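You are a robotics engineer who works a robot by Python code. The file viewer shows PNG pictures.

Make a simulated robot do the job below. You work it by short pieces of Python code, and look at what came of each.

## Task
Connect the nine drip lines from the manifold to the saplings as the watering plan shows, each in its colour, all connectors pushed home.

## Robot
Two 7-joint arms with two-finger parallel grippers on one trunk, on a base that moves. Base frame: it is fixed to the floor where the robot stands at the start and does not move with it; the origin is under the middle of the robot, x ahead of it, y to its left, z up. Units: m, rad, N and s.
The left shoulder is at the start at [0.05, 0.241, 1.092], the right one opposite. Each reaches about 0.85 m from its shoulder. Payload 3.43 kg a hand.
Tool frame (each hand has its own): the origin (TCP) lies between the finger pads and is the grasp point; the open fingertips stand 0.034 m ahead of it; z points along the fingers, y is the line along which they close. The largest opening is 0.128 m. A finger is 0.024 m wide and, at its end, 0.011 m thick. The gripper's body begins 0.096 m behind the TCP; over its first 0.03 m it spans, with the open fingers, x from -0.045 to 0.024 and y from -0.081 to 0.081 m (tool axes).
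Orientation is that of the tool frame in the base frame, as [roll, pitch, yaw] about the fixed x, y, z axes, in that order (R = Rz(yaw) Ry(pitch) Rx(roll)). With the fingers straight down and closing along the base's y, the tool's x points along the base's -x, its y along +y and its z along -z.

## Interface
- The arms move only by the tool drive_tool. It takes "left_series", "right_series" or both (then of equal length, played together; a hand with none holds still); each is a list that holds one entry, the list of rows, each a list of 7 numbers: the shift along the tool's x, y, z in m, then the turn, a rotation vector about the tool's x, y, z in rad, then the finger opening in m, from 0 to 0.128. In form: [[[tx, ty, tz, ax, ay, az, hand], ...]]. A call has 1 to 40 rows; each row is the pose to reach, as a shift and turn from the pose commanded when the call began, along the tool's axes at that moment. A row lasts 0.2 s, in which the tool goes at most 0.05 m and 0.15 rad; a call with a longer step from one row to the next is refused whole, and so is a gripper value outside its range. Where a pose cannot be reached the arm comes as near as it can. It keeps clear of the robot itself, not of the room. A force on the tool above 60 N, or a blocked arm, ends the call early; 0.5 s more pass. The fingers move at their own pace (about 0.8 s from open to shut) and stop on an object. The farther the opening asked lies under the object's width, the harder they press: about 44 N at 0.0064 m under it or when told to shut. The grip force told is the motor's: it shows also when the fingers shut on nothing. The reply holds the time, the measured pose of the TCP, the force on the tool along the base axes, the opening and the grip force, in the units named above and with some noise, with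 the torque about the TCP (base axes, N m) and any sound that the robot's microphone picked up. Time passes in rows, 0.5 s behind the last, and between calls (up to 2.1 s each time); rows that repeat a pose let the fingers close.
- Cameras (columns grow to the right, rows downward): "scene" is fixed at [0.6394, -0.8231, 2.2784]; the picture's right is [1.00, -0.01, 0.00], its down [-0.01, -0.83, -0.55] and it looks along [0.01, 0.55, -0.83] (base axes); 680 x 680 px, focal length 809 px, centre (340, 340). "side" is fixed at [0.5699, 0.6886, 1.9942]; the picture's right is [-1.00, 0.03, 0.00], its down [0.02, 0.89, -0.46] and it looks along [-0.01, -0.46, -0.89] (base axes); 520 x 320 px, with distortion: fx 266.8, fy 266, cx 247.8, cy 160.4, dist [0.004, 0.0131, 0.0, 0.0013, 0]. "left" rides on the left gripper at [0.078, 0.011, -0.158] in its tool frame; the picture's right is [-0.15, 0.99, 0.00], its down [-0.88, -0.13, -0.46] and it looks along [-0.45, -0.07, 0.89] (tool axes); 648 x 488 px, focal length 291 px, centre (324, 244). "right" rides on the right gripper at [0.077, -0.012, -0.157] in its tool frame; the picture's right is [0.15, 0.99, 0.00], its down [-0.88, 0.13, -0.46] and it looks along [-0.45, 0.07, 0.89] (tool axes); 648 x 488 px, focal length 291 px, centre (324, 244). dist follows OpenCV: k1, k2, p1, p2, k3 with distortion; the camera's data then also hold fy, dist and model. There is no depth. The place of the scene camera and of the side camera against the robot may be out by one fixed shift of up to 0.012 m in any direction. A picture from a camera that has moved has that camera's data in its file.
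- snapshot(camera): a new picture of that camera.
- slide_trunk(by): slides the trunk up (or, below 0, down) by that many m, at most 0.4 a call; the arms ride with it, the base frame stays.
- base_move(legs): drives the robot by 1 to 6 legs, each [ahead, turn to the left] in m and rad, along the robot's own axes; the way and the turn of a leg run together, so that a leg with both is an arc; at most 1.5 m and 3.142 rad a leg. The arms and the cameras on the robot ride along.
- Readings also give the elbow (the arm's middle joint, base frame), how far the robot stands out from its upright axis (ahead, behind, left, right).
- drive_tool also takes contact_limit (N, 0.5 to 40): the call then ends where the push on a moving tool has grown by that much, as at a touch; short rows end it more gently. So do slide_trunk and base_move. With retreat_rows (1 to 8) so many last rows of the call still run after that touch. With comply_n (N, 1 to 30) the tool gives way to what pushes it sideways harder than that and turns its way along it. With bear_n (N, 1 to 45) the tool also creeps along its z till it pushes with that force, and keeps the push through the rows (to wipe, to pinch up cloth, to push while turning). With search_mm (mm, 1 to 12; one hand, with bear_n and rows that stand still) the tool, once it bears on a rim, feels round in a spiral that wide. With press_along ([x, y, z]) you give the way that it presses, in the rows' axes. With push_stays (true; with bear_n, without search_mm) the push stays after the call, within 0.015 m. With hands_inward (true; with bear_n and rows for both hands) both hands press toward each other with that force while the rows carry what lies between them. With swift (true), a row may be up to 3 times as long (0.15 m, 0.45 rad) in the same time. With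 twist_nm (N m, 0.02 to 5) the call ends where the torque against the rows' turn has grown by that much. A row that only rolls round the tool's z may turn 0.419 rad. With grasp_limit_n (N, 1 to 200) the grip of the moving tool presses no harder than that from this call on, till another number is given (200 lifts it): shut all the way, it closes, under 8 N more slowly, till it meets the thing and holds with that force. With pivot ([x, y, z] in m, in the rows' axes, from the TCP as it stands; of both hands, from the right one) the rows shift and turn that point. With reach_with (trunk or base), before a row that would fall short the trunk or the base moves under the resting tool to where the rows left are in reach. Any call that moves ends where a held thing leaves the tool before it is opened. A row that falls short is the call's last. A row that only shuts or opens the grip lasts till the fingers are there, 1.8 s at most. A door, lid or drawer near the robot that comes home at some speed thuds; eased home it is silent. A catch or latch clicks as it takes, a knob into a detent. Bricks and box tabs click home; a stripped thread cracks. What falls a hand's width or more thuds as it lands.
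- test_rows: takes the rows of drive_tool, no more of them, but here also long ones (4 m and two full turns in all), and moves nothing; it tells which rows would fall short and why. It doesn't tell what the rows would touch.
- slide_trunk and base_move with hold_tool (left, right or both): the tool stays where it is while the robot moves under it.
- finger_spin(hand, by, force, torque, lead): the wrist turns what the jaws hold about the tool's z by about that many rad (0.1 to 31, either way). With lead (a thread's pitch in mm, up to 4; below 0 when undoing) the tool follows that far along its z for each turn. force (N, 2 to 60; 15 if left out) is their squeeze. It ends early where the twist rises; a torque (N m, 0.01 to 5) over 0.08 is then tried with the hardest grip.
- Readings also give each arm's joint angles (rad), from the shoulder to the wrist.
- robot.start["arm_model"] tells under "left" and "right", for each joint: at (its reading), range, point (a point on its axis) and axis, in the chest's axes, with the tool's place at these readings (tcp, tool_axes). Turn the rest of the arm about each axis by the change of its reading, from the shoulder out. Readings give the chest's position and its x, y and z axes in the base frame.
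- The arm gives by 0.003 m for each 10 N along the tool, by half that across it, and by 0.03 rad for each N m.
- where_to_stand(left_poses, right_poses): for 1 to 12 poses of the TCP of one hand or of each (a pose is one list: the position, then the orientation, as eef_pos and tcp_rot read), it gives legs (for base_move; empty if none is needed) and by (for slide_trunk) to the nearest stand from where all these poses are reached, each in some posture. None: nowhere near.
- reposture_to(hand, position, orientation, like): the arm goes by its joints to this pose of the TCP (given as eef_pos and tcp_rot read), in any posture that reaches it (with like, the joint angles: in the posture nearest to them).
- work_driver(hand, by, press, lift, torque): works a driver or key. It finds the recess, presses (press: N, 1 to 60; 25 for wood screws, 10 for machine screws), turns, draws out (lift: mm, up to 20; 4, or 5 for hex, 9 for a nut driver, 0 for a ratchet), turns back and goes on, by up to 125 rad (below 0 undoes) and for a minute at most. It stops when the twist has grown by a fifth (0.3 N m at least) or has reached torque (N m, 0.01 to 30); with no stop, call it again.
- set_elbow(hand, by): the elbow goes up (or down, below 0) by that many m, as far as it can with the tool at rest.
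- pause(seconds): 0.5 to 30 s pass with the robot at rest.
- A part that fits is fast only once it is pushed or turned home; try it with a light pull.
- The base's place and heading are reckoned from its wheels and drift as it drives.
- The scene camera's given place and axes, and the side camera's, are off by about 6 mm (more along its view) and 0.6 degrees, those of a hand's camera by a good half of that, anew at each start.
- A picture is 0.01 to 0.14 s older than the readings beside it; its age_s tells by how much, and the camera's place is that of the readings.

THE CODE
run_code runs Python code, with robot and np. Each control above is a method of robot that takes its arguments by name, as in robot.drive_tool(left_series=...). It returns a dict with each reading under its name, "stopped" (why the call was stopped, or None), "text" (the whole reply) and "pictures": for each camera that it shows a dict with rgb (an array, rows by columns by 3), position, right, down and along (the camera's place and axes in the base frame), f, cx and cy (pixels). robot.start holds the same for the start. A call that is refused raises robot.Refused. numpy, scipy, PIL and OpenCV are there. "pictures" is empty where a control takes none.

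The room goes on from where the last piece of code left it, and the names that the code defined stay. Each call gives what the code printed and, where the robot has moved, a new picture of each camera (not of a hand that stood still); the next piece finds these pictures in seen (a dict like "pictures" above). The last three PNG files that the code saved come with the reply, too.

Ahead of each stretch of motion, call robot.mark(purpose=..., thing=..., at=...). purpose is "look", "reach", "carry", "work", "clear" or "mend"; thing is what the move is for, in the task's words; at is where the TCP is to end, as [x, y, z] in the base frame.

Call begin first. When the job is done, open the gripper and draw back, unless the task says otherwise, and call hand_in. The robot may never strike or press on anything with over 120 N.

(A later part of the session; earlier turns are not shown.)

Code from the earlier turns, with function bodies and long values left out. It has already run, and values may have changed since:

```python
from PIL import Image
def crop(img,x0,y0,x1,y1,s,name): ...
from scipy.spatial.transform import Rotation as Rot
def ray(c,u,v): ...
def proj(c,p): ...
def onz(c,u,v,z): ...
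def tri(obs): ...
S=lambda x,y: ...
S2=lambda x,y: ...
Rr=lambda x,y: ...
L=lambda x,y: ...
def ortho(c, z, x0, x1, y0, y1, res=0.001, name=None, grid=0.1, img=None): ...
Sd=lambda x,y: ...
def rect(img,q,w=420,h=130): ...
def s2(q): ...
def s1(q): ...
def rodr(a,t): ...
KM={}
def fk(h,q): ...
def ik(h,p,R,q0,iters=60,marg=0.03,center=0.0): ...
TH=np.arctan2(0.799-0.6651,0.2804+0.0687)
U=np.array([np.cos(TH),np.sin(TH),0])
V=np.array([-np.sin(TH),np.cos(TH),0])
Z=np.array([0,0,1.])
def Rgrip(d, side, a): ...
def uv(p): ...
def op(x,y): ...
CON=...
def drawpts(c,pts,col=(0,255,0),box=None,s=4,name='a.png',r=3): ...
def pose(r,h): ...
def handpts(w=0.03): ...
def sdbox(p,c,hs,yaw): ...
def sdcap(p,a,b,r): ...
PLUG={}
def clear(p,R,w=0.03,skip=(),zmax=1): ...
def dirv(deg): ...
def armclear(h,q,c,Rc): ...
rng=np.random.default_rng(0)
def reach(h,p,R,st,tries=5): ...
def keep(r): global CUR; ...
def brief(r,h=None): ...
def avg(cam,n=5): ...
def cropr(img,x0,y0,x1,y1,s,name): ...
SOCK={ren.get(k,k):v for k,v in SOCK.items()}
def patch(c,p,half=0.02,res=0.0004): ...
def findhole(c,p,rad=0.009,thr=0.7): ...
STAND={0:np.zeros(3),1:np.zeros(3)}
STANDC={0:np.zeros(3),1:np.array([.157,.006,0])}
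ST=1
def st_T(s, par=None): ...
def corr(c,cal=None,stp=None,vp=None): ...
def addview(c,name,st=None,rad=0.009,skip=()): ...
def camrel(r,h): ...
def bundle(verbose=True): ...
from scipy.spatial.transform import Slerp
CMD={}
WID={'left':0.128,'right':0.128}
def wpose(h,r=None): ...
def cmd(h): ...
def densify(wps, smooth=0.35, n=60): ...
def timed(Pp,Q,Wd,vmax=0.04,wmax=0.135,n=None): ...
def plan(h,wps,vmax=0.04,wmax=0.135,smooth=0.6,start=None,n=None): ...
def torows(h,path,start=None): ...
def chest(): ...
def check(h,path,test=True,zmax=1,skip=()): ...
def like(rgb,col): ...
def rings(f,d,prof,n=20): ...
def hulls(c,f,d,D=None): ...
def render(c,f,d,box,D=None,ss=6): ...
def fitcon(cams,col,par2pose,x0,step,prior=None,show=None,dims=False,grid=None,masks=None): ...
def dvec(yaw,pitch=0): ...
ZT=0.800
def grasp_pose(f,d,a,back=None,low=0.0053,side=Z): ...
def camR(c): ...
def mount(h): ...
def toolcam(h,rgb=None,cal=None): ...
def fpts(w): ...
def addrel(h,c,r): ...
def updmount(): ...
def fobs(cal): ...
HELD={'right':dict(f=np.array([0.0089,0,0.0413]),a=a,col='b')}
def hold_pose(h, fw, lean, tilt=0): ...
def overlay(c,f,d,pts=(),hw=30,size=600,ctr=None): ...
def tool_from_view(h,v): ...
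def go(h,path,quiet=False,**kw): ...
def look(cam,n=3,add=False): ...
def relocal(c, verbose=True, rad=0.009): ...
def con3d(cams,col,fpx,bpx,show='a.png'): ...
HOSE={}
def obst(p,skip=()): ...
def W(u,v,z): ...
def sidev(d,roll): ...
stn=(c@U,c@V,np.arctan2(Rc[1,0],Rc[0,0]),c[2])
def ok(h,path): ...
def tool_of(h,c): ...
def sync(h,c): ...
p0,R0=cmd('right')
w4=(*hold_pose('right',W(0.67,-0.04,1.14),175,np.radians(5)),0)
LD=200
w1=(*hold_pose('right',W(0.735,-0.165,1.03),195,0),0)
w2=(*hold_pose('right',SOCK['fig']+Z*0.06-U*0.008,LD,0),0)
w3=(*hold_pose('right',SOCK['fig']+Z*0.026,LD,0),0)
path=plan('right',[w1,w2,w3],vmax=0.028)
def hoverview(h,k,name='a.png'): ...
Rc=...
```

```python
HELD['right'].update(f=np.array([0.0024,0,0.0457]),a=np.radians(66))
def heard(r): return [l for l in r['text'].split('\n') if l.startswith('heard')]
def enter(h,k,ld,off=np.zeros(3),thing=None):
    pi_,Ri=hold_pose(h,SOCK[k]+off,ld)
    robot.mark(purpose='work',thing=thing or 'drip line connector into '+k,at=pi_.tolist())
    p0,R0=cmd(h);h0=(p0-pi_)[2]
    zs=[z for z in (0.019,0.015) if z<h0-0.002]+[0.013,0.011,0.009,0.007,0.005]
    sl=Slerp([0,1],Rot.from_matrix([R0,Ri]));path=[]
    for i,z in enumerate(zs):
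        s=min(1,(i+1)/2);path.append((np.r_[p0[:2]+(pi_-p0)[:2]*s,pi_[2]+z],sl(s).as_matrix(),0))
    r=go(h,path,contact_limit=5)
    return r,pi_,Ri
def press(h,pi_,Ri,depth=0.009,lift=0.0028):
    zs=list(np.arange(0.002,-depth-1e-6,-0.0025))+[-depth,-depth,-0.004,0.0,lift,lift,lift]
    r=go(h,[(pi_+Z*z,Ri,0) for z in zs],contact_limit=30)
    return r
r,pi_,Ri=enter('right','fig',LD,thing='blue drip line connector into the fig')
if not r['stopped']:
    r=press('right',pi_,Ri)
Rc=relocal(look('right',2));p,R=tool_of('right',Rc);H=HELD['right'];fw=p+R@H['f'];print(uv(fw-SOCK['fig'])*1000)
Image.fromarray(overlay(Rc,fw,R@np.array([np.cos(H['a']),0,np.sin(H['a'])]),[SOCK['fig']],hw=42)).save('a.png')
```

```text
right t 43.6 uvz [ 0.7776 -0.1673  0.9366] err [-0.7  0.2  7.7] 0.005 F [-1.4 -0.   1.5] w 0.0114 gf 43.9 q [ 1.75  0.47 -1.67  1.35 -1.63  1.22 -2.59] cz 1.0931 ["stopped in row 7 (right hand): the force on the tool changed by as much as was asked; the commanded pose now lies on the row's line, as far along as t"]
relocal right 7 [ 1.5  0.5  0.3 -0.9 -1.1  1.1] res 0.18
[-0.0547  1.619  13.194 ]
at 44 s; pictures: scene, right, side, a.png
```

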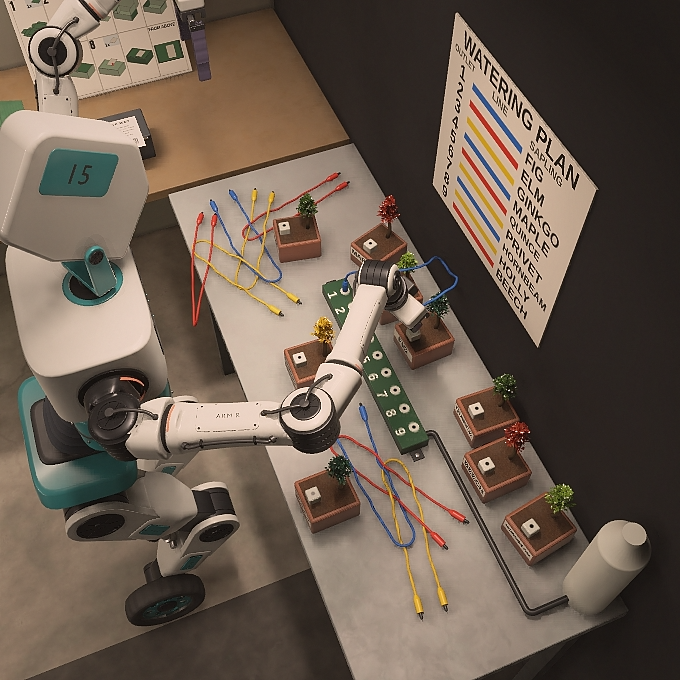

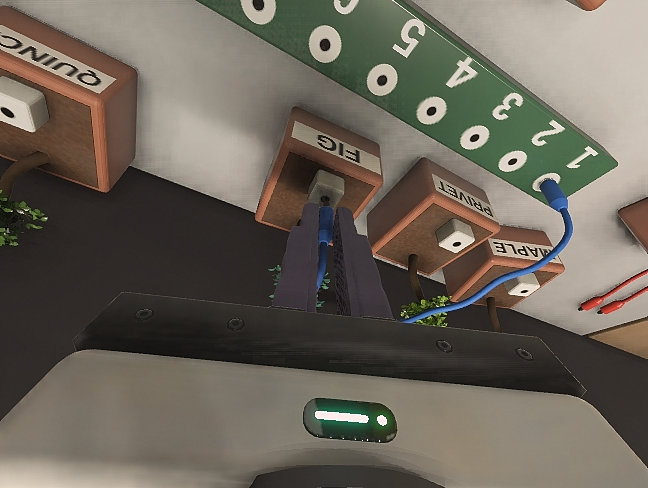

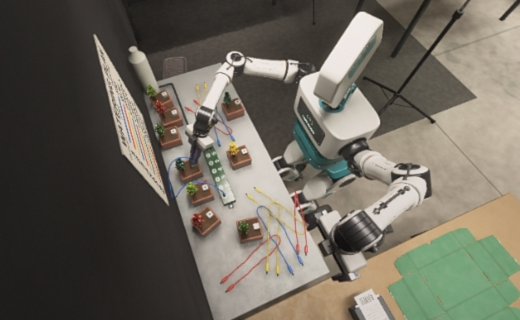

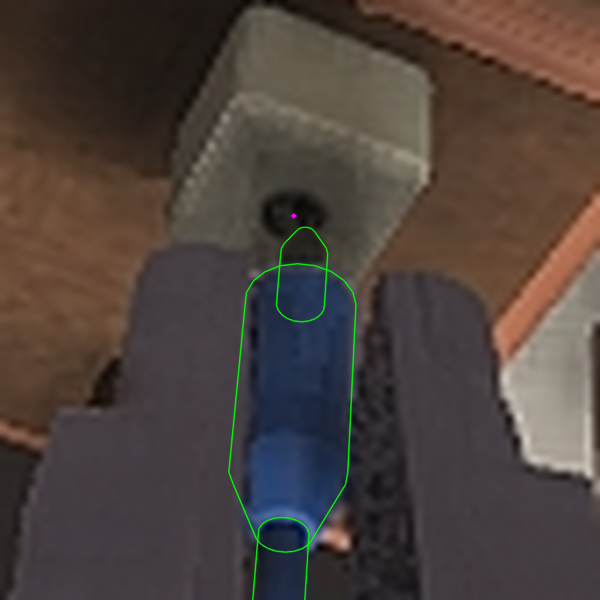

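```python
HELD['right'].update(f=np.array([0.0014,0,0.0482]))
sync('right',Rc);p0,R0=cmd('right')
pi_,Ri=hold_pose('right',SOCK['fig'],LD);print(uv(p0-pi_)*1000)
path=[(np.r_[(p0[:2]+pi_[:2])/2,p0[2]+0.001],Ri,0),(np.r_[pi_[:2],p0[2]+0.0005],Ri,0)]+[(pi_+Z*z,Ri,0) for z in (0.01,0.008,0.0065,0.005)]
r=go('right',path,contact_limit=6)
if not r['stopped'] and r['right_contact_force'][2]<4:
    r=press('right',pi_,Ri)
Rc=relocal(look('right',2));p,R=tool_of('right',Rc);H=HELD['right'];fw=p+R@H['f'];print(uv(fw-SOCK['fig'])*1000)
Image.fromarray(overlay(Rc,fw,R@np.array([np.cos(H['a']),0,np.sin(H['a'])]),[SOCK['fig']],hw=42)).save('a.png')
```

```text
[ 1.3616  1.8135 11.0909]
right t 45.1 uvz [ 0.7772 -0.1687  0.9313] err [ 0.8 -0.5  0.5] 0.005 F [-1.2 -0.6  2.8] w 0.0114 gf 43.5 q [ 1.74  0.47 -1.68  1.35 -1.62  1.22 -2.6 ] cz 1.0932 []
right t 47.6 uvz [ 0.777  -0.1682  0.9268] err [ 0.6 -0.1 -1.8] 0.009 F [-1.8  1.3 -1.5] w 0.0114 gf 44.3 q [ 1.74  0.47 -1.68  1.35 -1.63  1.22 -2.59] cz 1.0931 ['heard: snap']
relocal right 8 [ 1.4 -0.   0.7 -1.8 -1.8  0. ] res 0.42
[-0.4975 -0.1033  1.2718]
at 48 s; pictures: scene, right, side, a.png
```

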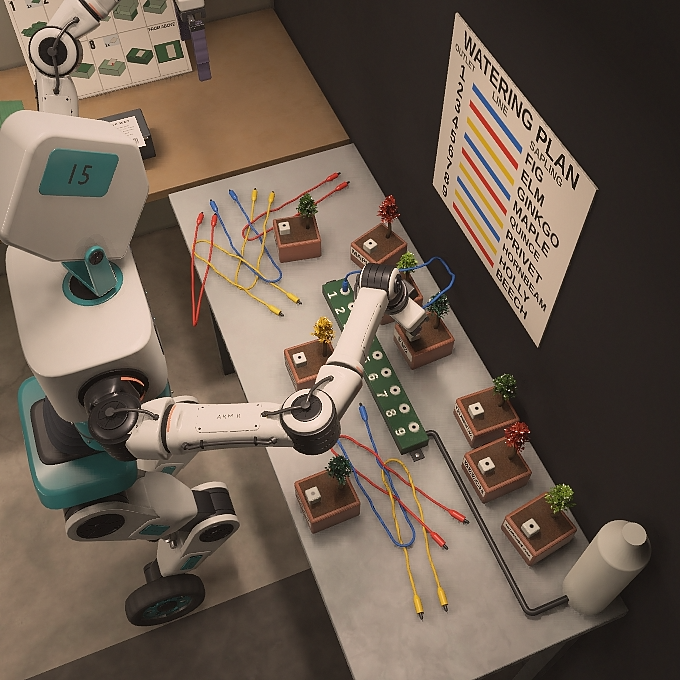

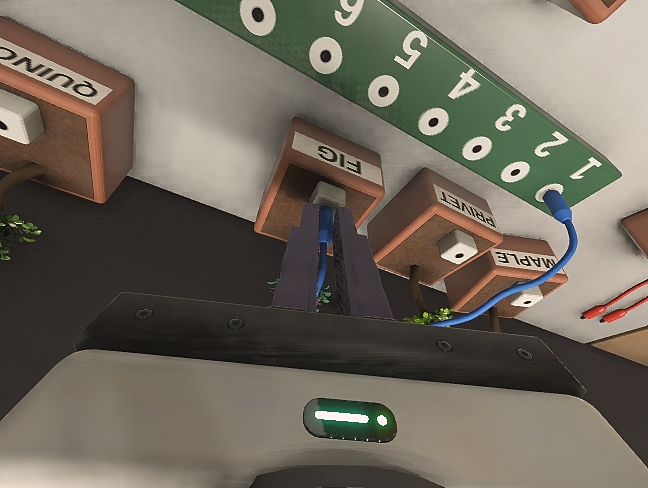

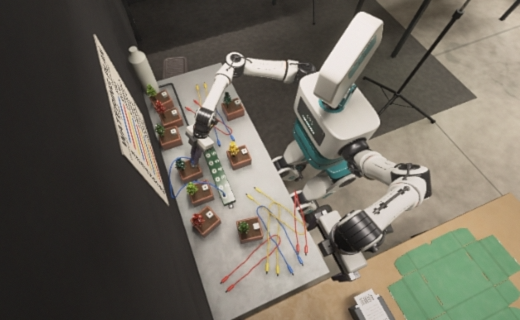

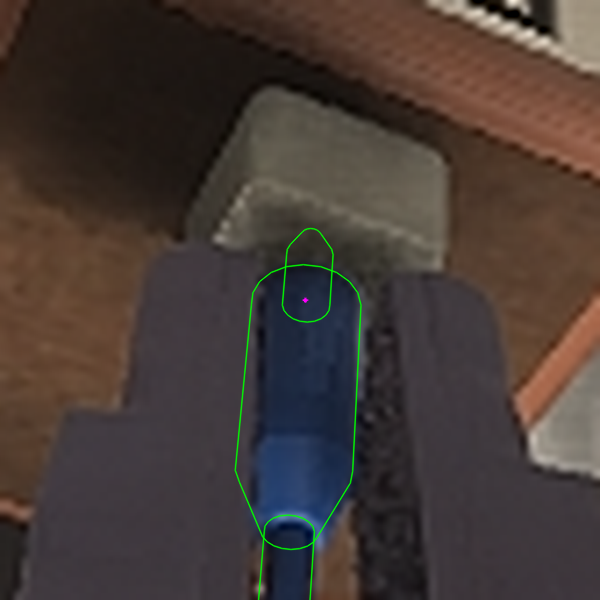

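```python
PLUG['fig']='b'
def release_path(h,wps,w=0.024,back=0.05,vmax=0.035,down=0.002):
    p,R=cmd(h);p=p-Z*down
    WID_=WID[h];WID[h]=w
    path=[(p,R,w)]*2+plan(h,[(p-R[:,2]*back,R,w)]+wps,vmax=vmax,start=(p,R))
    WID[h]=WID_;return path
Rpark=Rgrip(-Z,dirv(255),np.radians(58));ppark=W(0.56,-0.30,1.10)
path=release_path('right',[(ppark,Rpark,0.03)],back=0.08)
robot.mark(purpose='clear',thing='blue drip line connector in the fig',at=ppark.tolist())
check('right',path[3:],test=False)
if ok('right',path): r=go('right',path)
```

```text
10 rows; least clearance 0.014 plug_fig at row 0; last 0.135 tree_holly
my ik err 0.0959 armclear 0.078 q [ 1.32  0.84 -0.38  2.05 -1.23  1.98 -2.97]
right hand would fall short: row 9, 10, 11, 12, 13 (row 9: joint 7 at its end (1 is at the shoulder); short by 0.029 m and 0.122 rad; another posture of the arm reaches the last pose; with reach_with the robot looks for a place from which the rows are in reach)
at 48 s; pictures: scene, side
```

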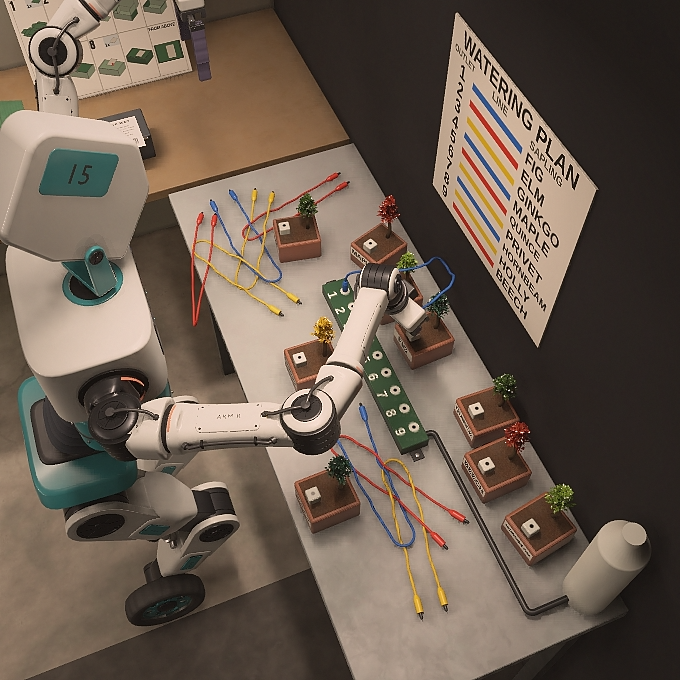

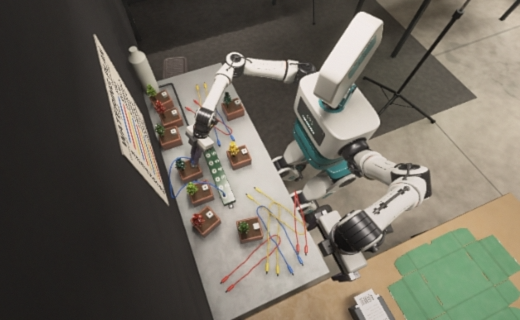

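```python
p,R=cmd('right')
path=release_path('right',[(W(0.66,-0.24,1.13),R,0.03)],back=0.08)
check('right',path[3:],test=False)
r=go('right',path)
c,Rc=chest();q0=np.array(CUR['right_joint angles'])
Rpark=Rgrip(-Z,dirv(245),np.radians(55));ppark=W(0.56,-0.28,1.11)
def jpath(h,q0,q1):
    c,Rc=chest();out=[]
    for s in np.linspace(0,1,13):
        q=q0+(q1-q0)*s;p,R,_,_=fk(h,q);p=c+Rc@p;R=Rc@R;out.append((*uv(p),clear(p,R,0.03)[0],armclear(h,q,c,Rc)))
    return np.array(out)
for seed in ([1.8,0.8,-1.6,1.8,1.5,-1.3,0.3],[1.5,1.0,-1.0,1.8,1.2,-1.3,0.3]):
    q1,e=ik('right',Rc.T@(ppark-c),Rc.T@Rpark,np.array(seed),center=0.05);print(q1.round(2),e);print(jpath('right',q0,q1).round(3))
```

```text
8 rows; least clearance 0.013 plug_fig at row 0; last 0.121 tree_ginkgo
my ik err 0.0000 armclear 0.111 q [ 2.12  0.75 -1.51  1.61 -1.36  1.62 -2.58]
right t 50.4 uvz [ 0.6584 -0.2386  1.1315] err [-1.6  1.4  1.5] 0.007 F [-0.1 -0.3  0. ] w 0.0294 gf 0.1 q [ 2.11  0.74 -1.49  1.61 -1.36  1.64 -2.58] cz 1.0934 []
[ 1.96  1.21 -1.32  1.9   2.13 -1.51 -0.29] 7.187774026952216e-06
[[ 0.659 -0.239  1.132  0.122  0.194]
 [ 0.632 -0.163  1.153  0.112  0.179]
 [ 0.605 -0.108  1.206  0.164  0.164]
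 [ 0.589 -0.082  1.279  0.224  0.175]
 [ 0.594 -0.089  1.354  0.265  0.196]
 [ 0.621 -0.122  1.411  0.258  0.196]
 [ 0.663 -0.171  1.435  0.222  0.196]
 [ 0.706 -0.221  1.42   0.176  0.197]
 [ 0.737 -0.26   1.369  0.148  0.199]
 [ 0.74  -0.282  1.295  0.147  0.199]
 [ 0.71  -0.287  1.217  0.172  0.2  ]
 [ 0.647 -0.282  1.151  0.16   0.201]
 [ 0.56  -0.28   1.11   0.135  0.17 ]]
[ 1.61  1.14 -0.88  1.9   2.02 -1.65 -0.21] 9.858100103001529e-06
[[ 0.659 -0.239  1.132  0.122  0.194]
 [ 0.633 -0.156  1.156  0.114  0.179]
 [ 0.605 -0.098  1.215  0.175  0.165]
 [ 0.589 -0.074  1.294  0.227  0.177]
 [ 0.594 -0.087  1.372  0.273  0.177]
 [ 0.622 -0.127  1.429  0.255  0.173]
 [ 0.665 -0.18   1.45   0.22   0.17 ]
 [ 0.71  -0.23   1.429  0.173  0.168]
 [ 0.74  -0.264  1.374  0.144  0.167]
 [ 0.743 -0.28   1.298  0.144  0.168]
 [ 0.711 -0.28   1.219  0.171  0.17 ]
 [ 0.647 -0.276  1.153  0.157  0.173]
 [ 0.56  -0.28   1.11   0.135  0.17 ]]
at 50 s; pictures: scene, right, side
```

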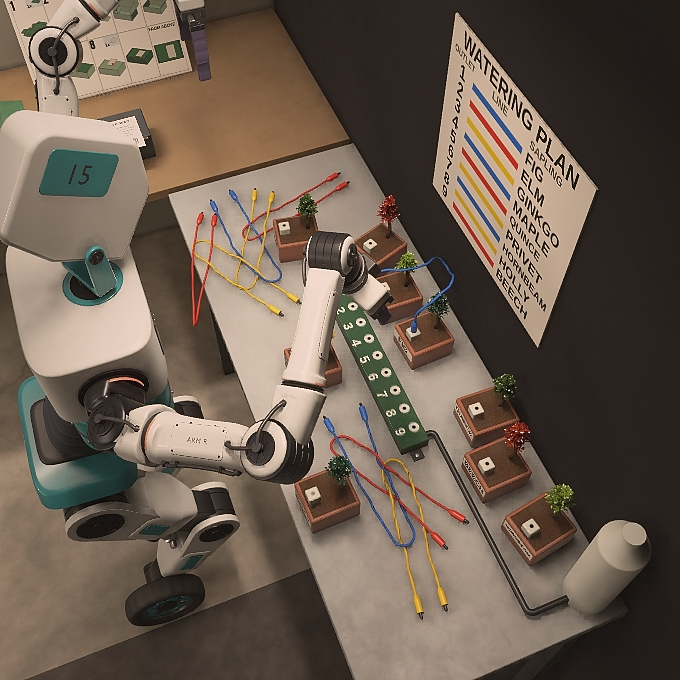

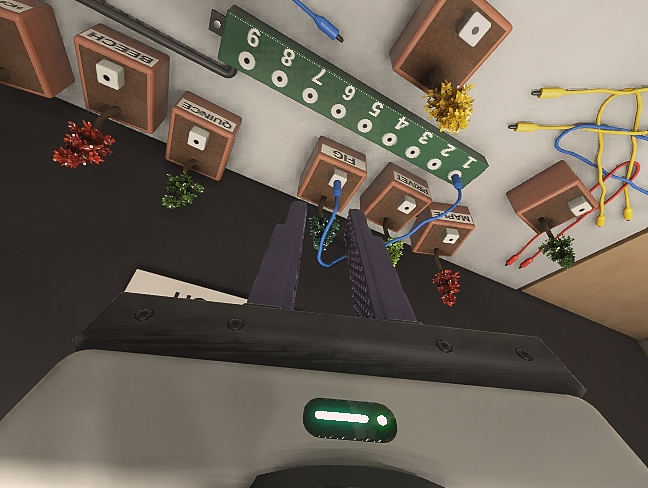

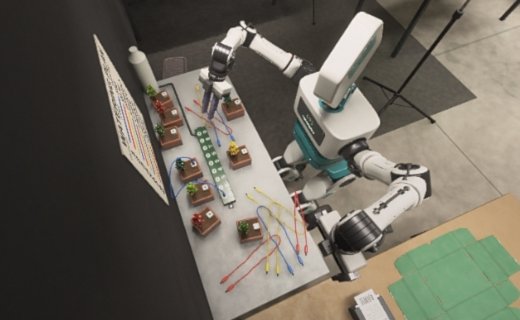

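```python
Sc=corr(look('scene',4));Lc=relocal(look('left',3));Rc=relocal(look('right',3,add=True))
bundle(False);Lc=relocal(look('left',3));Sc=corr(look('scene',4))
def conflat(cams,col,fpx,bpx,show='a.png',z=None):
    z=ZT+0.0065 if z is None else z
    f0=onz(cams[0],*fpx,z);b0=onz(cams[0],*bpx,z);d0=f0-b0
    x0=np.r_[f0,np.arctan2(d0@V,d0@U),0]
    x,f,d,e=fitcon(cams,col,lambda x:(x[:3],dvec(x[3],x[4])),x0,[3e-4]*3+[.02,.02],prior=[.02,.02,.0007,.5,.03],show=show)
    print('f',uv(f),'yaw,pitch',np.degrees(x[3:]).round(1),'err',round(e,3));return f,d
def refit(cams,col,f,d,show='a.png',prior=(.01,.01,.0005,.3,.03)):
    x0=np.r_[f,np.arctan2(d@V,d@U),np.arcsin(d[2])]
    x,f,d,e=fitcon(cams,col,lambda x:(x[:3],dvec(x[3],x[4])),x0,[3e-4]*3+[.02,.02],prior=list(prior),show=show)
    print('f',uv(f),'yaw,pitch',np.degrees(x[3:]).round(1),'err',round(e,3));return f,d
f,d=conflat([Lc,Sc],'r',(303,107),(288,100))
HOSE.clear()
c,Rc_=chest();stn=(c@U,c@V,np.arctan2(Rc_[1,0],Rc_[0,0]),c[2])
a=np.radians(55);pg,Rg=grasp_pose(f,d,a);upg=Z
path=plan('left',[(pg+Z*0.05,Rg,0.026),(pg,Rg,0.026)])
check('left',path,test=False)
def qpath(h,path,q=None,verbose=True):
    c,Rc=chest();q=np.array(CUR[h+'_joint angles']) if q is None else q;out=[]
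    for p,R,w in path:
        q,e=ik(h,Rc.T@(p-c),Rc.T@R,q,center=0.05,iters=25);out.append(np.r_[q,e,armclear(h,q,c,Rc)])
    out=np.array(out)
    if verbose:print(out[::max(1,len(out)//7)].round(2),'\n',out[-1].round(2),'maxerr',out[:,7].max().round(3),'minclear',out[:,8].min().round(3))
    return out
o=qpath('left',path)
```

```text
relocal left 10 [ 0.3 -0.1 -0.1 -0.4 -0.   2.5] res 0.15
right 14 {'m2': (0.3, -0.1), 'm3': (0.5, -0.1), 'm4': (0.5, -0.1), 'm5': (0.6, -0.1), 'm6': (0.7, -0.1), 'm7': (0.8, -0.2), 'm8': (0.9, -0.1), 'm9': (1.1, -0.1), 'elm': (0.5, -0.1), 'ginkgo': (0.9, -0.1), 'maple': (0.4, -0.0), 'privet': (0.5, -0.1), 'quince': (1.1, -0.1), 'beech': (1.3, -0.4)}
relocal right 14 [ 0.4 -0.4  0.8 -0.9 -0.7  0.1] res 0.21
relocal left 10 [ 0.3  0.  -0.1 -0.2 -0.1  2.3] res 0.14
f [0.4838 0.384  0.8066] yaw,pitch [59.8 -0.3] err 0.034
19 rows; least clearance 0.003 table at row 18; last 0.003 table
my ik err 0.0389 armclear 0.050 q [-1.12  2.54  0.34  2.48  0.85 -1.69 -0.09]
[[-0.2   2.54  0.26  1.01  2.42 -1.98 -0.19  0.    0.21]
 [-0.16  2.44  0.37  1.3   2.23 -1.93 -0.24  0.    0.23]
 [-0.12  2.38  0.38  1.56  2.11 -1.87 -0.3   0.    0.23]
 [-0.11  2.34  0.37  1.81  2.   -1.79 -0.36  0.    0.2 ]
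 [-0.12  2.32  0.35  2.04  1.87 -1.71 -0.4   0.    0.17]
 [-0.18  2.32  0.34  2.25  1.71 -1.64 -0.41  0.    0.14]
 [-0.3   2.33  0.33  2.43  1.51 -1.59 -0.38  0.    0.11]
 [-0.55  2.41  0.35  2.48  1.31 -1.56 -0.34  0.02  0.09]
 [-0.92  2.54  0.37  2.48  1.04 -1.62 -0.22  0.04  0.07]
 [-1.12  2.54  0.34  2.48  0.85 -1.69 -0.09  0.02  0.05]] 
 [-1.12  2.54  0.34  2.48  0.85 -1.69 -0.09  0.02  0.05] maxerr 0.039 minclear 0.05
at 50 s; pictures: a.png
```

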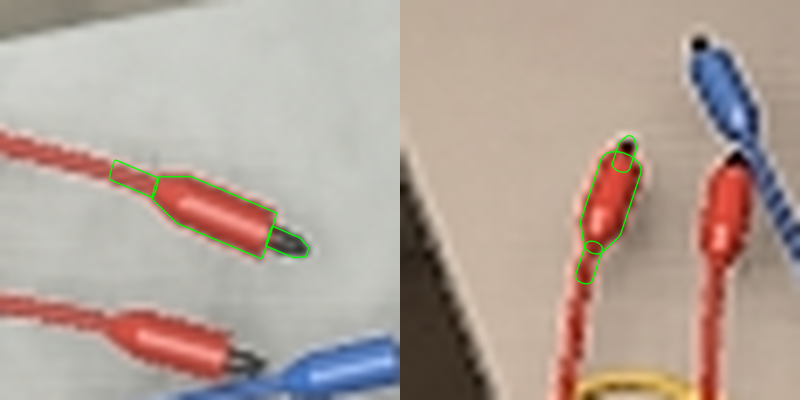

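```python
def qpath(h,path,q=None,verbose=True,ch=None,n=6):
    c,Rc=ch or chest();q=np.array(CUR[h+'_joint angles']) if q is None else q;out=[]
    for p,R,w in path:
        q,e=ik(h,Rc.T@(p-c),Rc.T@R,q,center=0.05,iters=25);out.append(np.r_[q,e,armclear(h,q,c,Rc)])
    out=np.array(out)
    if verbose:
        idx=np.unique(np.linspace(0,len(out)-1,n).astype(int));print(np.c_[idx,out[idx]].round(2),'maxerr',out[:,7].max().round(3),'minclear',out[:,8].min().round(3))
    return out
def sols(h,p,R,ch=None,n=30):
    c,Rc=ch or chest();S_=[]
    for i in range(n):
        q,e=ik(h,Rc.T@(p-c),Rc.T@R,rng.uniform(KM[h]['rng'][:,0],KM[h]['rng'][:,1])*0.8,center=0.15,iters=50)
        if e<1e-3 and armclear(h,q,c,Rc)>0.01 and all(np.abs(q-s).max()>0.7 for s in S_):S_.append(q)
    return S_
c,Rc_=chest();ch=(c+Z*0.11,Rc_)
for aa in (45,55):
    a=np.radians(aa);pg,Rg=grasp_pose(f,d,a);print('a',aa)
    path=plan('left',[(pg+Z*0.05,Rg,0.026),(pg,Rg,0.026)],start=(cmd('left')[0]+Z*0.11,cmd('left')[1]));qpath('left',path,ch=ch,n=3)
    for s in sols('left',pg,Rg,ch):print('pick',s.round(2))
    HELD['left']=dict(f=Rg.T@(f-pg),a=a,col='r')
    for ld in (85,95):
      ph,Rh=hold_pose('left',SOCK['m5'],ld);print(ld,clear(ph,Rh,0.024,zmax=-0.01))
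    for s in sols('left',ph,Rh,ch):print('m5',s.round(2))
```

```text
a 45
[[ 0.   -0.2   2.53  0.27  1.01  2.42 -1.98 -0.19  0.    0.21]
 [ 9.   -0.19  2.22  0.25  2.2   1.71 -1.54 -0.39  0.    0.17]
 [18.   -1.12  2.54  0.09  2.41  0.63 -1.27 -0.04  0.03  0.09]] maxerr 0.03 minclear 0.068
pick [-0.33  0.72 -0.3   2.36 -0.26 -1.8  -1.56]
pick [ 1.16  1.18 -2.04  2.35  0.32 -1.77 -0.63]
pick [ 1.25  1.15 -2.15  2.35 -2.79  1.75  2.56]
pick [ 0.49  1.2  -1.31  2.35  0.17 -1.83 -0.88]
pick [-0.42  0.26 -0.04  2.35  2.63  1.61  1.13]
85 (np.float64(0.0027791681407132764), 'tree_privet')
95 (np.float64(0.01213039232390288), 'plug_m1')
m5 [ 0.75 -0.09 -0.42  1.05  0.9  -1.37 -1.05]
m5 [ 1.    0.17 -1.1   1.05 -1.63  1.01  2.24]
m5 [ 1.67  0.01 -2.52  1.05 -2.83 -0.55 -1.7 ]
m5 [ 1.12  0.22 -1.34  1.05  1.73 -0.89 -0.91]
m5 [ 1.64  0.04 -2.43  1.05  0.14  0.54  1.53]
a 55
[[ 0.   -0.2   2.53  0.27  1.01  2.41 -1.98 -0.19  0.    0.21]
 [ 9.   -0.28  2.29  0.3   2.23  1.67 -1.56 -0.27  0.    0.16]
 [18.   -1.12  2.54  0.1   2.43  0.62 -1.39 -0.03  0.06  0.08]] maxerr 0.065 minclear 0.054
pick [-0.46  0.35 -0.21  2.29 -0.73 -1.57 -1.79]
pick [ 1.26  0.96 -2.31  2.29 -2.83  1.93  2.76]
pick [ 1.23  0.97 -2.28  2.29  0.29 -1.93 -0.41]
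pick [ 0.12  1.02 -1.02  2.29 -0.21 -1.96 -1.05]
pick [ 2.94  2.3   2.52  2.29 -0.42 -1.87 -1.33]
85 (np.float64(0.00975958504752673), 'tree_privet')
95 (np.float64(0.009682148672180823), 'tree_ginkgo')
m5 [ 0.88 -0.07 -0.64  1.01 -2.23  1.38  2.26]
m5 [ 1.67 -0.02 -2.39  1.01 -0.25  0.59  1.94]
m5 [ 1.    0.06 -0.97  1.01  1.22 -1.22 -0.79]
m5 [ 1.27  0.14 -1.52  1.01 -1.42  0.94  2.38]
m5 [ 0.78 -0.25 -0.27  1.01  0.55 -1.53 -1.05]
at 50 s; pictures: none, as the robot has not moved
```

```python
c,Rc_=chest();ch=(c+Z*0.10,Rc_)
a=np.radians(50);pg,Rg=grasp_pose(f,d,a);HELD['left']=dict(f=Rg.T@(f-pg),a=a,col='r')
hp=lambda h,u,v,z,ld,tilt=0:(*hold_pose(h,W(u,v,z),ld,np.radians(tilt)),0)
wps=[hp('left',0.482,0.36,0.90,62,78),hp('left',0.475,0.25,1.02,70,48),hp('left',0.48,0.11,1.15,85,12),hp('left',0.53,0.02,1.27,95,-10)]
w5=[hp('left',0.69,-0.10,1.08,92,0),(*hold_pose('left',SOCK['m5']+Z*0.02,92),0)]
WID['left']=0
path=plan('left',wps+w5,start=(pg,Rg));WID['left']=0.128
for seed in ([0.49,1.2,-1.31,2.35,0.17,-1.83,-0.88],[-0.33,0.72,-0.3,2.36,-0.26,-1.8,-1.56],[1.16,1.18,-2.04,2.35,0.32,-1.77,-0.63]):
    q1,e=ik('left',Rc_.T@(pg+Z*0.05-ch[0]),Rc_.T@Rg,np.array(seed),center=0.05);print('hover',q1.round(2),e)
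    qpath('left',path,q=q1,ch=ch,n=8)
    q0=np.array(CUR['left_joint angles']);print((jpath('left',q0,q1)[::2,:3]+[0,0,.1]).round(2).tolist())
```

```text
hover [ 1.02  1.22 -1.78  2.48  0.3  -1.98 -0.75] 0.0010444224720768671
[[ 0.    0.96  1.19 -1.78  2.41  0.27 -1.91 -0.72  0.    0.05]
 [ 4.    1.73  1.26 -1.66  2.48  1.36 -1.87 -0.8   0.01  0.1 ]
 [ 8.    2.    1.16 -1.48  2.19  2.05 -1.77 -0.71  0.    0.11]
 [12.    2.01  1.08 -1.32  1.96  2.35 -1.55 -0.51  0.    0.1 ]
 [16.    1.86  0.84 -1.22  1.77  2.24 -1.31 -0.39  0.    0.16]
 [20.    1.66  0.52 -1.29  1.47  1.99 -1.28 -0.54  0.    0.21]
 [24.    1.42  0.34 -1.34  1.28  1.8  -1.14 -0.68  0.    0.17]
 [28.    1.21  0.18 -1.33  1.03  1.69 -1.02 -0.86  0.    0.1 ]] maxerr 0.019 minclear 0.053
[[0.54, 0.42, 1.35], [0.43, 0.55, 1.25], [0.34, 0.61, 1.14], [0.3, 0.62, 1.03], [0.33, 0.58, 0.94], [0.4, 0.49, 0.88], [0.47, 0.35, 0.88]]
hover [-0.33  0.5  -0.19  2.48 -0.48 -1.87 -1.88] 0.0011010262671373857
[[ 0.   -0.37  0.45 -0.18  2.41 -0.49 -1.78 -1.85  0.    0.05]
 [ 4.    0.29 -0.37  0.26  2.48 -0.95 -1.98 -2.97  0.07 -0.06]
 [ 8.    1.83 -0.37  1.41  1.47 -1.84 -1.98 -2.97  0.18  0.13]
 [12.    2.94 -0.37  2.54  1.92 -2.26 -1.73 -2.35  0.03  0.07]
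 [16.    2.73 -0.37  2.54  1.63 -1.87 -1.87 -2.06  0.05  0.06]
 [20.    2.21 -0.37  2.54  0.97 -1.73 -1.73 -1.79  0.08  0.09]
 [24.    1.76 -0.37  2.54  0.5  -1.75 -1.48 -1.62  0.07  0.09]
 [28.    1.45 -0.37  2.54  0.26 -1.8  -1.24 -1.58  0.05  0.05]] maxerr 0.201 minclear -0.066
[[0.54, 0.42, 1.35], [0.48, 0.55, 1.2], [0.43, 0.61, 1.06], [0.4, 0.61, 0.94], [0.42, 0.54, 0.85], [0.45, 0.44, 0.83], [0.47, 0.35, 0.88]]
hover [ 1.06  1.21 -1.82  2.48  0.31 -1.97 -0.73] 0.001042974352072401
[[ 0.    0.99  1.18 -1.82  2.41  0.28 -1.9  -0.7   0.    0.05]
 [ 4.    1.73  1.26 -1.67  2.48  1.36 -1.87 -0.8   0.01  0.1 ]
 [ 8.    2.    1.16 -1.49  2.19  2.05 -1.77 -0.71  0.    0.11]
 [12.    2.02  1.08 -1.33  1.96  2.35 -1.55 -0.51  0.    0.1 ]
 [16.    1.86  0.84 -1.22  1.77  2.24 -1.31 -0.39  0.    0.16]
 [20.    1.66  0.52 -1.29  1.47  1.99 -1.27 -0.54  0.    0.21]
 [24.    1.42  0.34 -1.34  1.28  1.8  -1.14 -0.68  0.    0.17]
 [28.    1.21  0.18 -1.33  1.03  1.69 -1.02 -0.86  0.    0.1 ]] maxerr 0.019 minclear 0.053
[[0.54, 0.42, 1.35], [0.43, 0.55, 1.25], [0.33, 0.61, 1.14], [0.3, 0.62, 1.03], [0.33, 0.57, 0.93], [0.4, 0.48, 0.88], [0.47, 0.35, 0.88]]
at 50 s; pictures: none, as the robot has not moved
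```

```python
def mkch(u0,v0,hd,cz): return W(u0,v0,cz),Rot.from_euler('z',TH+np.radians(hd)).as_matrix()
def margin(h,p,R,ch,n=10):
    c,Rc=ch;pc=Rc.T@(p-c);Rr_=Rc.T@R;dist=np.linalg.norm(pc-0.236*Rr_[:,2]-KM[h]['pt'][1])
    if dist>0.605:return 'far%.2f'%dist
    best=None
    for seed in SEEDS[h]:
        q,e=ik(h,pc,Rr_,np.array(seed),center=0.15,iters=50)
        if e<1e-3 and armclear(h,q,c,Rc)>0.01:
            m=min((q-KM[h]['rng'][:,0]).min(),(KM[h]['rng'][:,1]-q).min())
            if best is None or m>best[0]:best=(m,q)
    return 'none' if best is None else '%.2f%s'%(best[0],'+' if best[1][5]>0 else '-')
SEEDS={h:[[1.5,0.7,-1.4,1.6,s*1.5,-s*1.2,j] for s in(1,-1) for j in(-1.5,0,1.5)]+[[1.0,0.9,-1.4,2.0,0,s*1.2,j] for s in(1,-1) for j in(-1,1)] for h in KM}
tasks=[]
aa=np.radians(52)
for k,h in [('RB1','left'),('BA1','left'),('BA2','left'),('YA1','left'),('RA1','left'),('YB2','left'),('YC2','right'),('RC1','right'),('BC1','right')]:
    t,b=CON[k];dd=(t-b)/np.linalg.norm(t-b);t=t+np.array([-0.006,-0.002,0.014]);tasks.append((k,h,*grasp_pose(t-dd*0.011,dd,aa if k!='BC1' else np.radians(35))))
HELD['right']=dict(HELD['left'])
for k,h,ld in [('m5','left',92),('m6','left',85),('m6','right',255),('m4','left',92),('m3','left',120),('m2','left',140),('privet','left',160),('maple','left',180),('elm','left',150),('ginkgo','left',130),('quince','right',175),('m7','right',250),('m9','right',255),('beech','right',180),('hornbeam','right',170),('holly','right',230)]:
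    tasks.append((k+h[0],h,*hold_pose(h,SOCK[k]+Z*0.02,ld)))
for st_ in [(0.15,-0.19,0,1.16),(0.18,-0.19,0,1.16),(0.15,-0.15,0,1.19)]:
    print(st_,' '.join(k+':'+margin(h,p,R,mkch(*st_)) for k,h,p,R in tasks))
```

```text
(0.15, -0.19, 0, 1.16) RB1:0.22- BA1:0.35- BA2:0.39- YA1:0.61- RA1:0.84- YB2:0.48+ YC2:0.17- RC1:none BC1:0.81+ m5l:0.87+ m6l:0.78+ m6r:1.00- m4l:0.92+ m3l:0.83- m2l:0.63- privetl:0.74- maplel:0.80- elml:0.60- ginkgol:0.07+ quincer:0.83- m7r:0.96- m9r:0.95- beechr:0.77- hornbeamr:0.99- hollyr:none
(0.18, -0.19, 0, 1.16) RB1:0.16- BA1:0.34- BA2:0.36- YA1:0.58- RA1:0.93- YB2:0.40+ YC2:0.14- RC1:none BC1:0.68+ m5l:0.91- m6l:0.86+ m6r:0.90- m4l:0.88+ m3l:0.70- m2l:0.51- privetl:0.62+ maplel:0.67- elml:0.51- ginkgol:none quincer:0.79- m7r:0.82- m9r:0.93- beechr:0.64+ hornbeamr:0.86- hollyr:none
(0.15, -0.15, 0, 1.19) RB1:0.24- BA1:0.32- BA2:0.37- YA1:0.55- RA1:0.96- YB2:0.47+ YC2:0.26- RC1:none BC1:0.09+ m5l:0.84+ m6l:0.66- m6r:1.07- m4l:0.93+ m3l:0.86- m2l:0.66- privetl:0.78- maplel:0.81- elml:0.52- ginkgol:0.13+ quincer:0.91- m7r:1.00- m9r:0.97+ beechr:0.83- hornbeamr:1.09- hollyr:0.05+
at 50 s; pictures: none, as the robot has not moved
```

```python
def simlegs(legs,x=0,y=0,t=0):
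    for s,dt_ in legs:
        k=np.sinc(dt_/2/np.pi);x+=s*k*np.cos(t+dt_/2);y+=s*k*np.sin(t+dt_/2);t+=dt_
    return x,y,t
legs=[[-0.10,0.62],[-0.10,-0.62],[0.10,-0.62],[0.10,0.62]]
print(simlegs(legs))
def newstand():
    global ST
    s=max(STAND)+1;Rs,ts=st_T(ST);c=np.array(CUR['chest position']);c[2]=0
    STANDC[s]=c;STAND[s]=np.r_[(Rs@c+ts-c)[:2],STAND[ST][2]];ST=s;CMD.clear()
robot.mark(purpose='reach',thing='red drip line at the table edge',at=pg.tolist())
r=keep(robot.base_move(legs=legs));brief(r)
r=keep(robot.slide_trunk(by=0.09));brief(r)
newstand();print(uv(chest()[0]))
for h in('right','left'):
    v=look(h,3);addrel(h,v,CUR);addview(v,h,rad=0.016)
bundle();print(uv(chest()[0]),np.degrees(np.arctan2(chest()[1][1,0],chest()[1][0,0])-TH))
```

```text
(np.float64(0.0), np.float64(-0.12007841505642973), 0.0)
left p [0.383  0.4791 1.2497] F [-0.2, 0.3, -0.6] w 0.1281 gf 0.1 q [-0.23, 2.557, 0.26, 0.916, 2.447, -2.011, -0.183]
right p [ 0.7425 -0.0838  1.1319] F [-1.3, -1.3, -0.3] w 0.0294 gf 0.1 q [2.108, 0.738, -1.482, 1.609, -1.361, 1.642, -2.576]
stopped: None | t 57.9 | base [0.1986, -0.1021, 0.381] [0.1977, -0.1017, 1.0937]
left p [0.382  0.4781 1.3382] F [-0.3, -0.1, -0.1] w 0.1281 gf 0.1 q [-0.23, 2.555, 0.264, 0.918, 2.445, -2.011, -0.18]
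right p [ 0.7428 -0.0839  1.2203] F [0.5, 0.0, -0.7] w 0.0294 gf 0.1 q [2.108, 0.738, -1.487, 1.609, -1.361, 1.641, -2.576]
stopped: None | t 59.5 | base [0.1987, -0.1021, 0.381] [0.1986, -0.1015, 1.1833]
[ 0.1485 -0.1664  1.1833]
right 15 {'m2': (-0.9, -1.5), 'm3': (-0.9, -1.7), 'm4': (-0.9, -1.8), 'm5': (-1.0, -1.8), 'm6': (-1.1, -1.9), 'm7': (-1.2, -2.1), 'm8': (-1.4, -2.2), 'm9': (-1.5, -2.4), 'elm': (-0.4, -1.4), 'ginkgo': (-0.7, -2.7), 'maple': (-0.8, -1.2), 'privet': (-0.9, -1.4), 'quince': (-1.7, -1.9), 'beech': (-2.2, -2.6), 'hornbeam': (-2.7, -3.0)}
left 12 {'m3': (-1.2, -0.7), 'm4': (-1.2, -0.7), 'm5': (-1.2, -0.8), 'm6': (-1.2, -0.8), 'm7': (-1.2, -0.9), 'm8': (-1.2, -0.9), 'm9': (-1.1, -1.0), 'elm': (-1.4, -0.5), 'ginkgo': (-1.3, -0.9), 'maple': (-1.4, -0.6), 'quince': (-1.3, -0.9), 'beech': (-1.4, -1.1)}
rms 0.37
left [-0.8449  1.8816  6.1204 -5.5951 -8.0463 -1.3596] +- [0.6 0.7 1.1 1.7 1.5 1.6]
right [-0.501   0.312  -8.5037  1.3583  0.3544  6.2394] +- [0.4 0.4 0.7 1.1 1.1 1.1]
scene [-4.5457  2.8807 10.4186  5.8021 -0.741  -0.7125] +- [4.3 3.6 2.4 2.1 2.5 2.2]
stand 1 [ 0.2881 -0.5519 -5.0929] [1.1 1.2 1.9]
stand 2 [ 0.0507  2.3591 -3.9058] [1.3 1.3 1.9]
m1 [0.6587 0.2774 0.8303] [0.001  0.001  0.0006] m9 [ 0.7908 -0.0657  0.8303] potz 0.8802436658654487
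vp [0.27 0.28 0.34 0.75 0.53 0.88]
[ 0.15   -0.1637  1.1833] 0.716338066134442
at 60 s; pictures: scene, right, left, side
```

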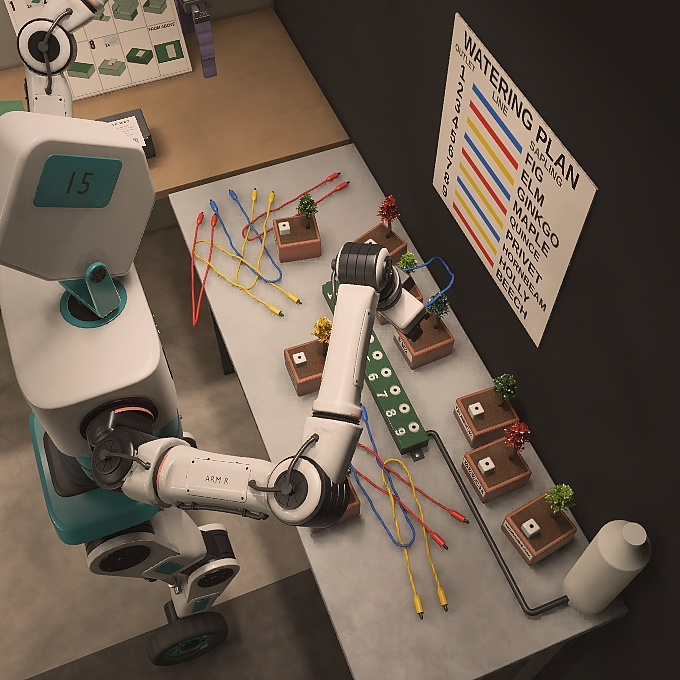

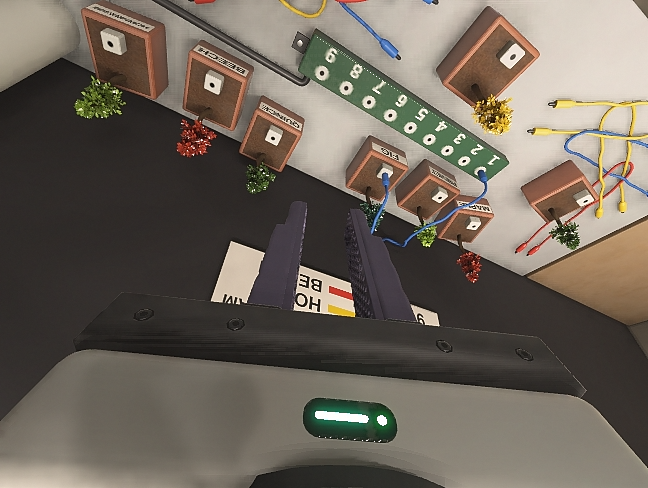

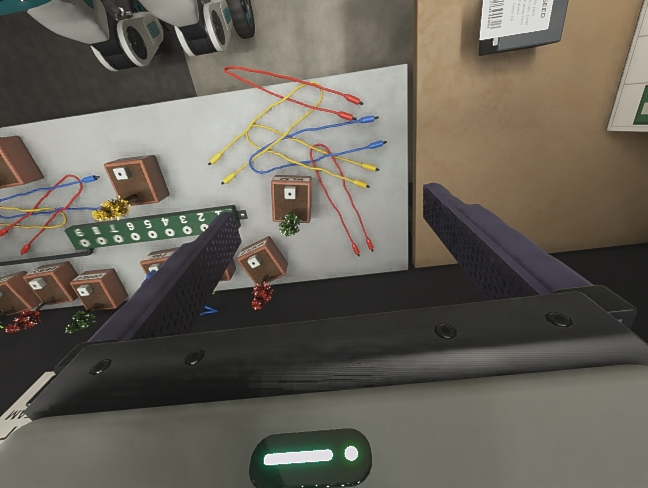

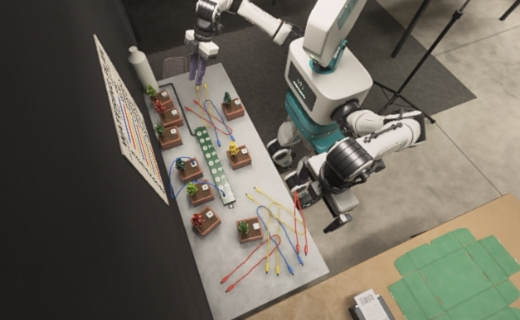

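```python
Sc=corr(look('scene',4));Lc=relocal(look('left',3));f,d=refit([Lc,Sc],'r',f,d,show=None)
a=np.radians(52);pg,Rg=grasp_pose(f,d,a);HELD['left']=dict(f=Rg.T@(f-pg),a=a,col='r')
app=plan('left',[(pg+Z*0.045,Rg,0.026)]);o=qpath('left',app,n=3)
wps=[hp('left',0.482,0.36,0.90,62,78),hp('left',0.475,0.25,1.02,70,48),hp('left',0.49,0.11,1.15,85,12),hp('left',0.54,0.02,1.26,95,-10)]
w5=[hp('left',0.69,-0.10,1.08,92,0),(*hold_pose('left',SOCK['m5']+Z*0.02,92),0)]
WID['left']=0;path=plan('left',wps+w5,start=(pg,Rg));WID['left']=0.128
qpath('left',path,q=o[-1,:7],n=6)
c,Rc_=chest()
for seed in ([1.16,1.18,-2.04,2.35,0.32,-1.77,-0.63],):
    q1,e=ik('left',Rc_.T@(pg+Z*0.045-c),Rc_.T@Rg,np.array(seed),center=0.05);print('hover',q1.round(2),e)
    qpath('left',path,q=q1,n=6)
    q0=np.array(CUR['left_joint angles']);print((jpath('left',q0,q1)[::2]).round(2).tolist())
```

```text
relocal left 12 [ 0.1 -0.1  0.3 -0.6 -0.5  0.6] res 0.1
f [0.4842 0.3841 0.8067] yaw,pitch [59.8 -0.5] err 0.023
[[ 0.   -0.21  2.53  0.26  1.    2.41 -1.98 -0.2   0.    0.21]
 [ 8.   -0.08  2.2   0.14  2.04  1.7  -1.59 -0.5   0.    0.21]
 [17.   -0.75  1.95 -0.16  2.38  0.31 -1.44 -0.57  0.    0.15]] maxerr 0.0 minclear 0.146
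[[ 0.   -0.94  1.9   0.    2.32  0.29 -1.43 -0.58  0.    0.15]
 [ 5.    0.1   2.17 -0.13  2.33  1.67 -1.24 -1.25  0.    0.18]
 [11.   -0.1   2.08  0.47  1.84  2.54 -1.57 -1.19  0.    0.18]
 [16.   -0.6   2.17  1.    1.64  2.72 -1.32 -0.94  0.    0.19]
 [22.   -1.12  2.54  1.12  1.42  2.52 -1.04 -1.02  0.01  0.2 ]
 [28.   -1.12  2.54  0.72  1.73  2.69 -0.46 -1.27  0.11  0.15]] maxerr 0.106 minclear 0.147
hover [ 1.27  1.6  -1.99  2.38  0.19 -1.54 -0.96] 1.7046331220865858e-05
[[ 0.    1.17  1.54 -1.96  2.32  0.19 -1.51 -0.9   0.    0.15]
 [ 5.    1.54  1.56 -1.29  2.33  1.42 -1.86 -1.27  0.    0.18]
 [11.    2.01  1.27 -1.35  1.84  2.26 -1.88 -0.86  0.    0.18]
 [16.    1.9   1.02 -1.25  1.64  2.35 -1.53 -0.64  0.    0.19]
 [22.    1.58  0.61 -1.32  1.37  1.99 -1.35 -0.78  0.    0.19]
 [28.    1.22  0.43 -1.32  1.19  1.77 -1.11 -0.95  0.    0.1 ]] maxerr 0.0 minclear 0.103
[[0.53, 0.31, 1.34, 0.35, 0.21], [0.42, 0.46, 1.27, 0.41, 0.24], [0.31, 0.54, 1.18, 0.36, 0.27], [0.26, 0.57, 1.07, 0.31, 0.3], [0.29, 0.56, 0.97, 0.2, 0.26], [0.38, 0.48, 0.9, 0.08, 0.19], [0.47, 0.35, 0.88, 0.05, 0.15]]
at 60 s; pictures: none, as the robot has not moved
```

```python
def repost(h,p,R,like):
    Rs,ts=st_T(ST);pr=Rs.T@(p-ts);Rr_=Rs.T@R
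    r=keep(robot.reposture_to(hand=h,position=pr.tolist(),orientation=Rot.from_matrix(Rr_).as_euler('xyz').tolist(),like=[float(x) for x in like]))
    CMD.pop(h,None);p2,R2=wpose(h)
    std=('time_s','left_','right_','trunk travel','robot x','stands out','chest','left joints allow','right joints allow')
    print(h,'t',r['time_s'],'uvz',uv(p2),'err',(uv(p2-p)*1000).round(1),'q',np.round(r[h+'_joint angles'],2),'cz',r['chest position'][2],[l for l in r['text'].split('\n') if not l.startswith(std)]);return r
robot.mark(purpose='reach',thing='red drip line, first connector',at=pg.tolist())
try:
    r=repost('left',pg+Z*0.06,Rg,[1.1,1.5,-1.85,2.38,0.19,-1.54,-0.96])
    v=look('left',3,add=True);Lc1=relocal(v);sync('left',Lc1)
    f,d=refit([Lc1,Sc,Lc],'r',f,d)
except robot.Refused as ex: print('refused',ex)
```

```text
left t 63.8 uvz [0.4654 0.353  0.8916] err [-0.2  0.7 -0.5] q [ 0.92  1.64 -1.59  2.42  0.24 -1.54 -1.  ] cz 1.1811 []
left 0 {}
f [0.4843 0.3841 0.8067] yaw,pitch [60.  -0.8] err 0.016
at 64 s; pictures: scene, left, side, a.png
```

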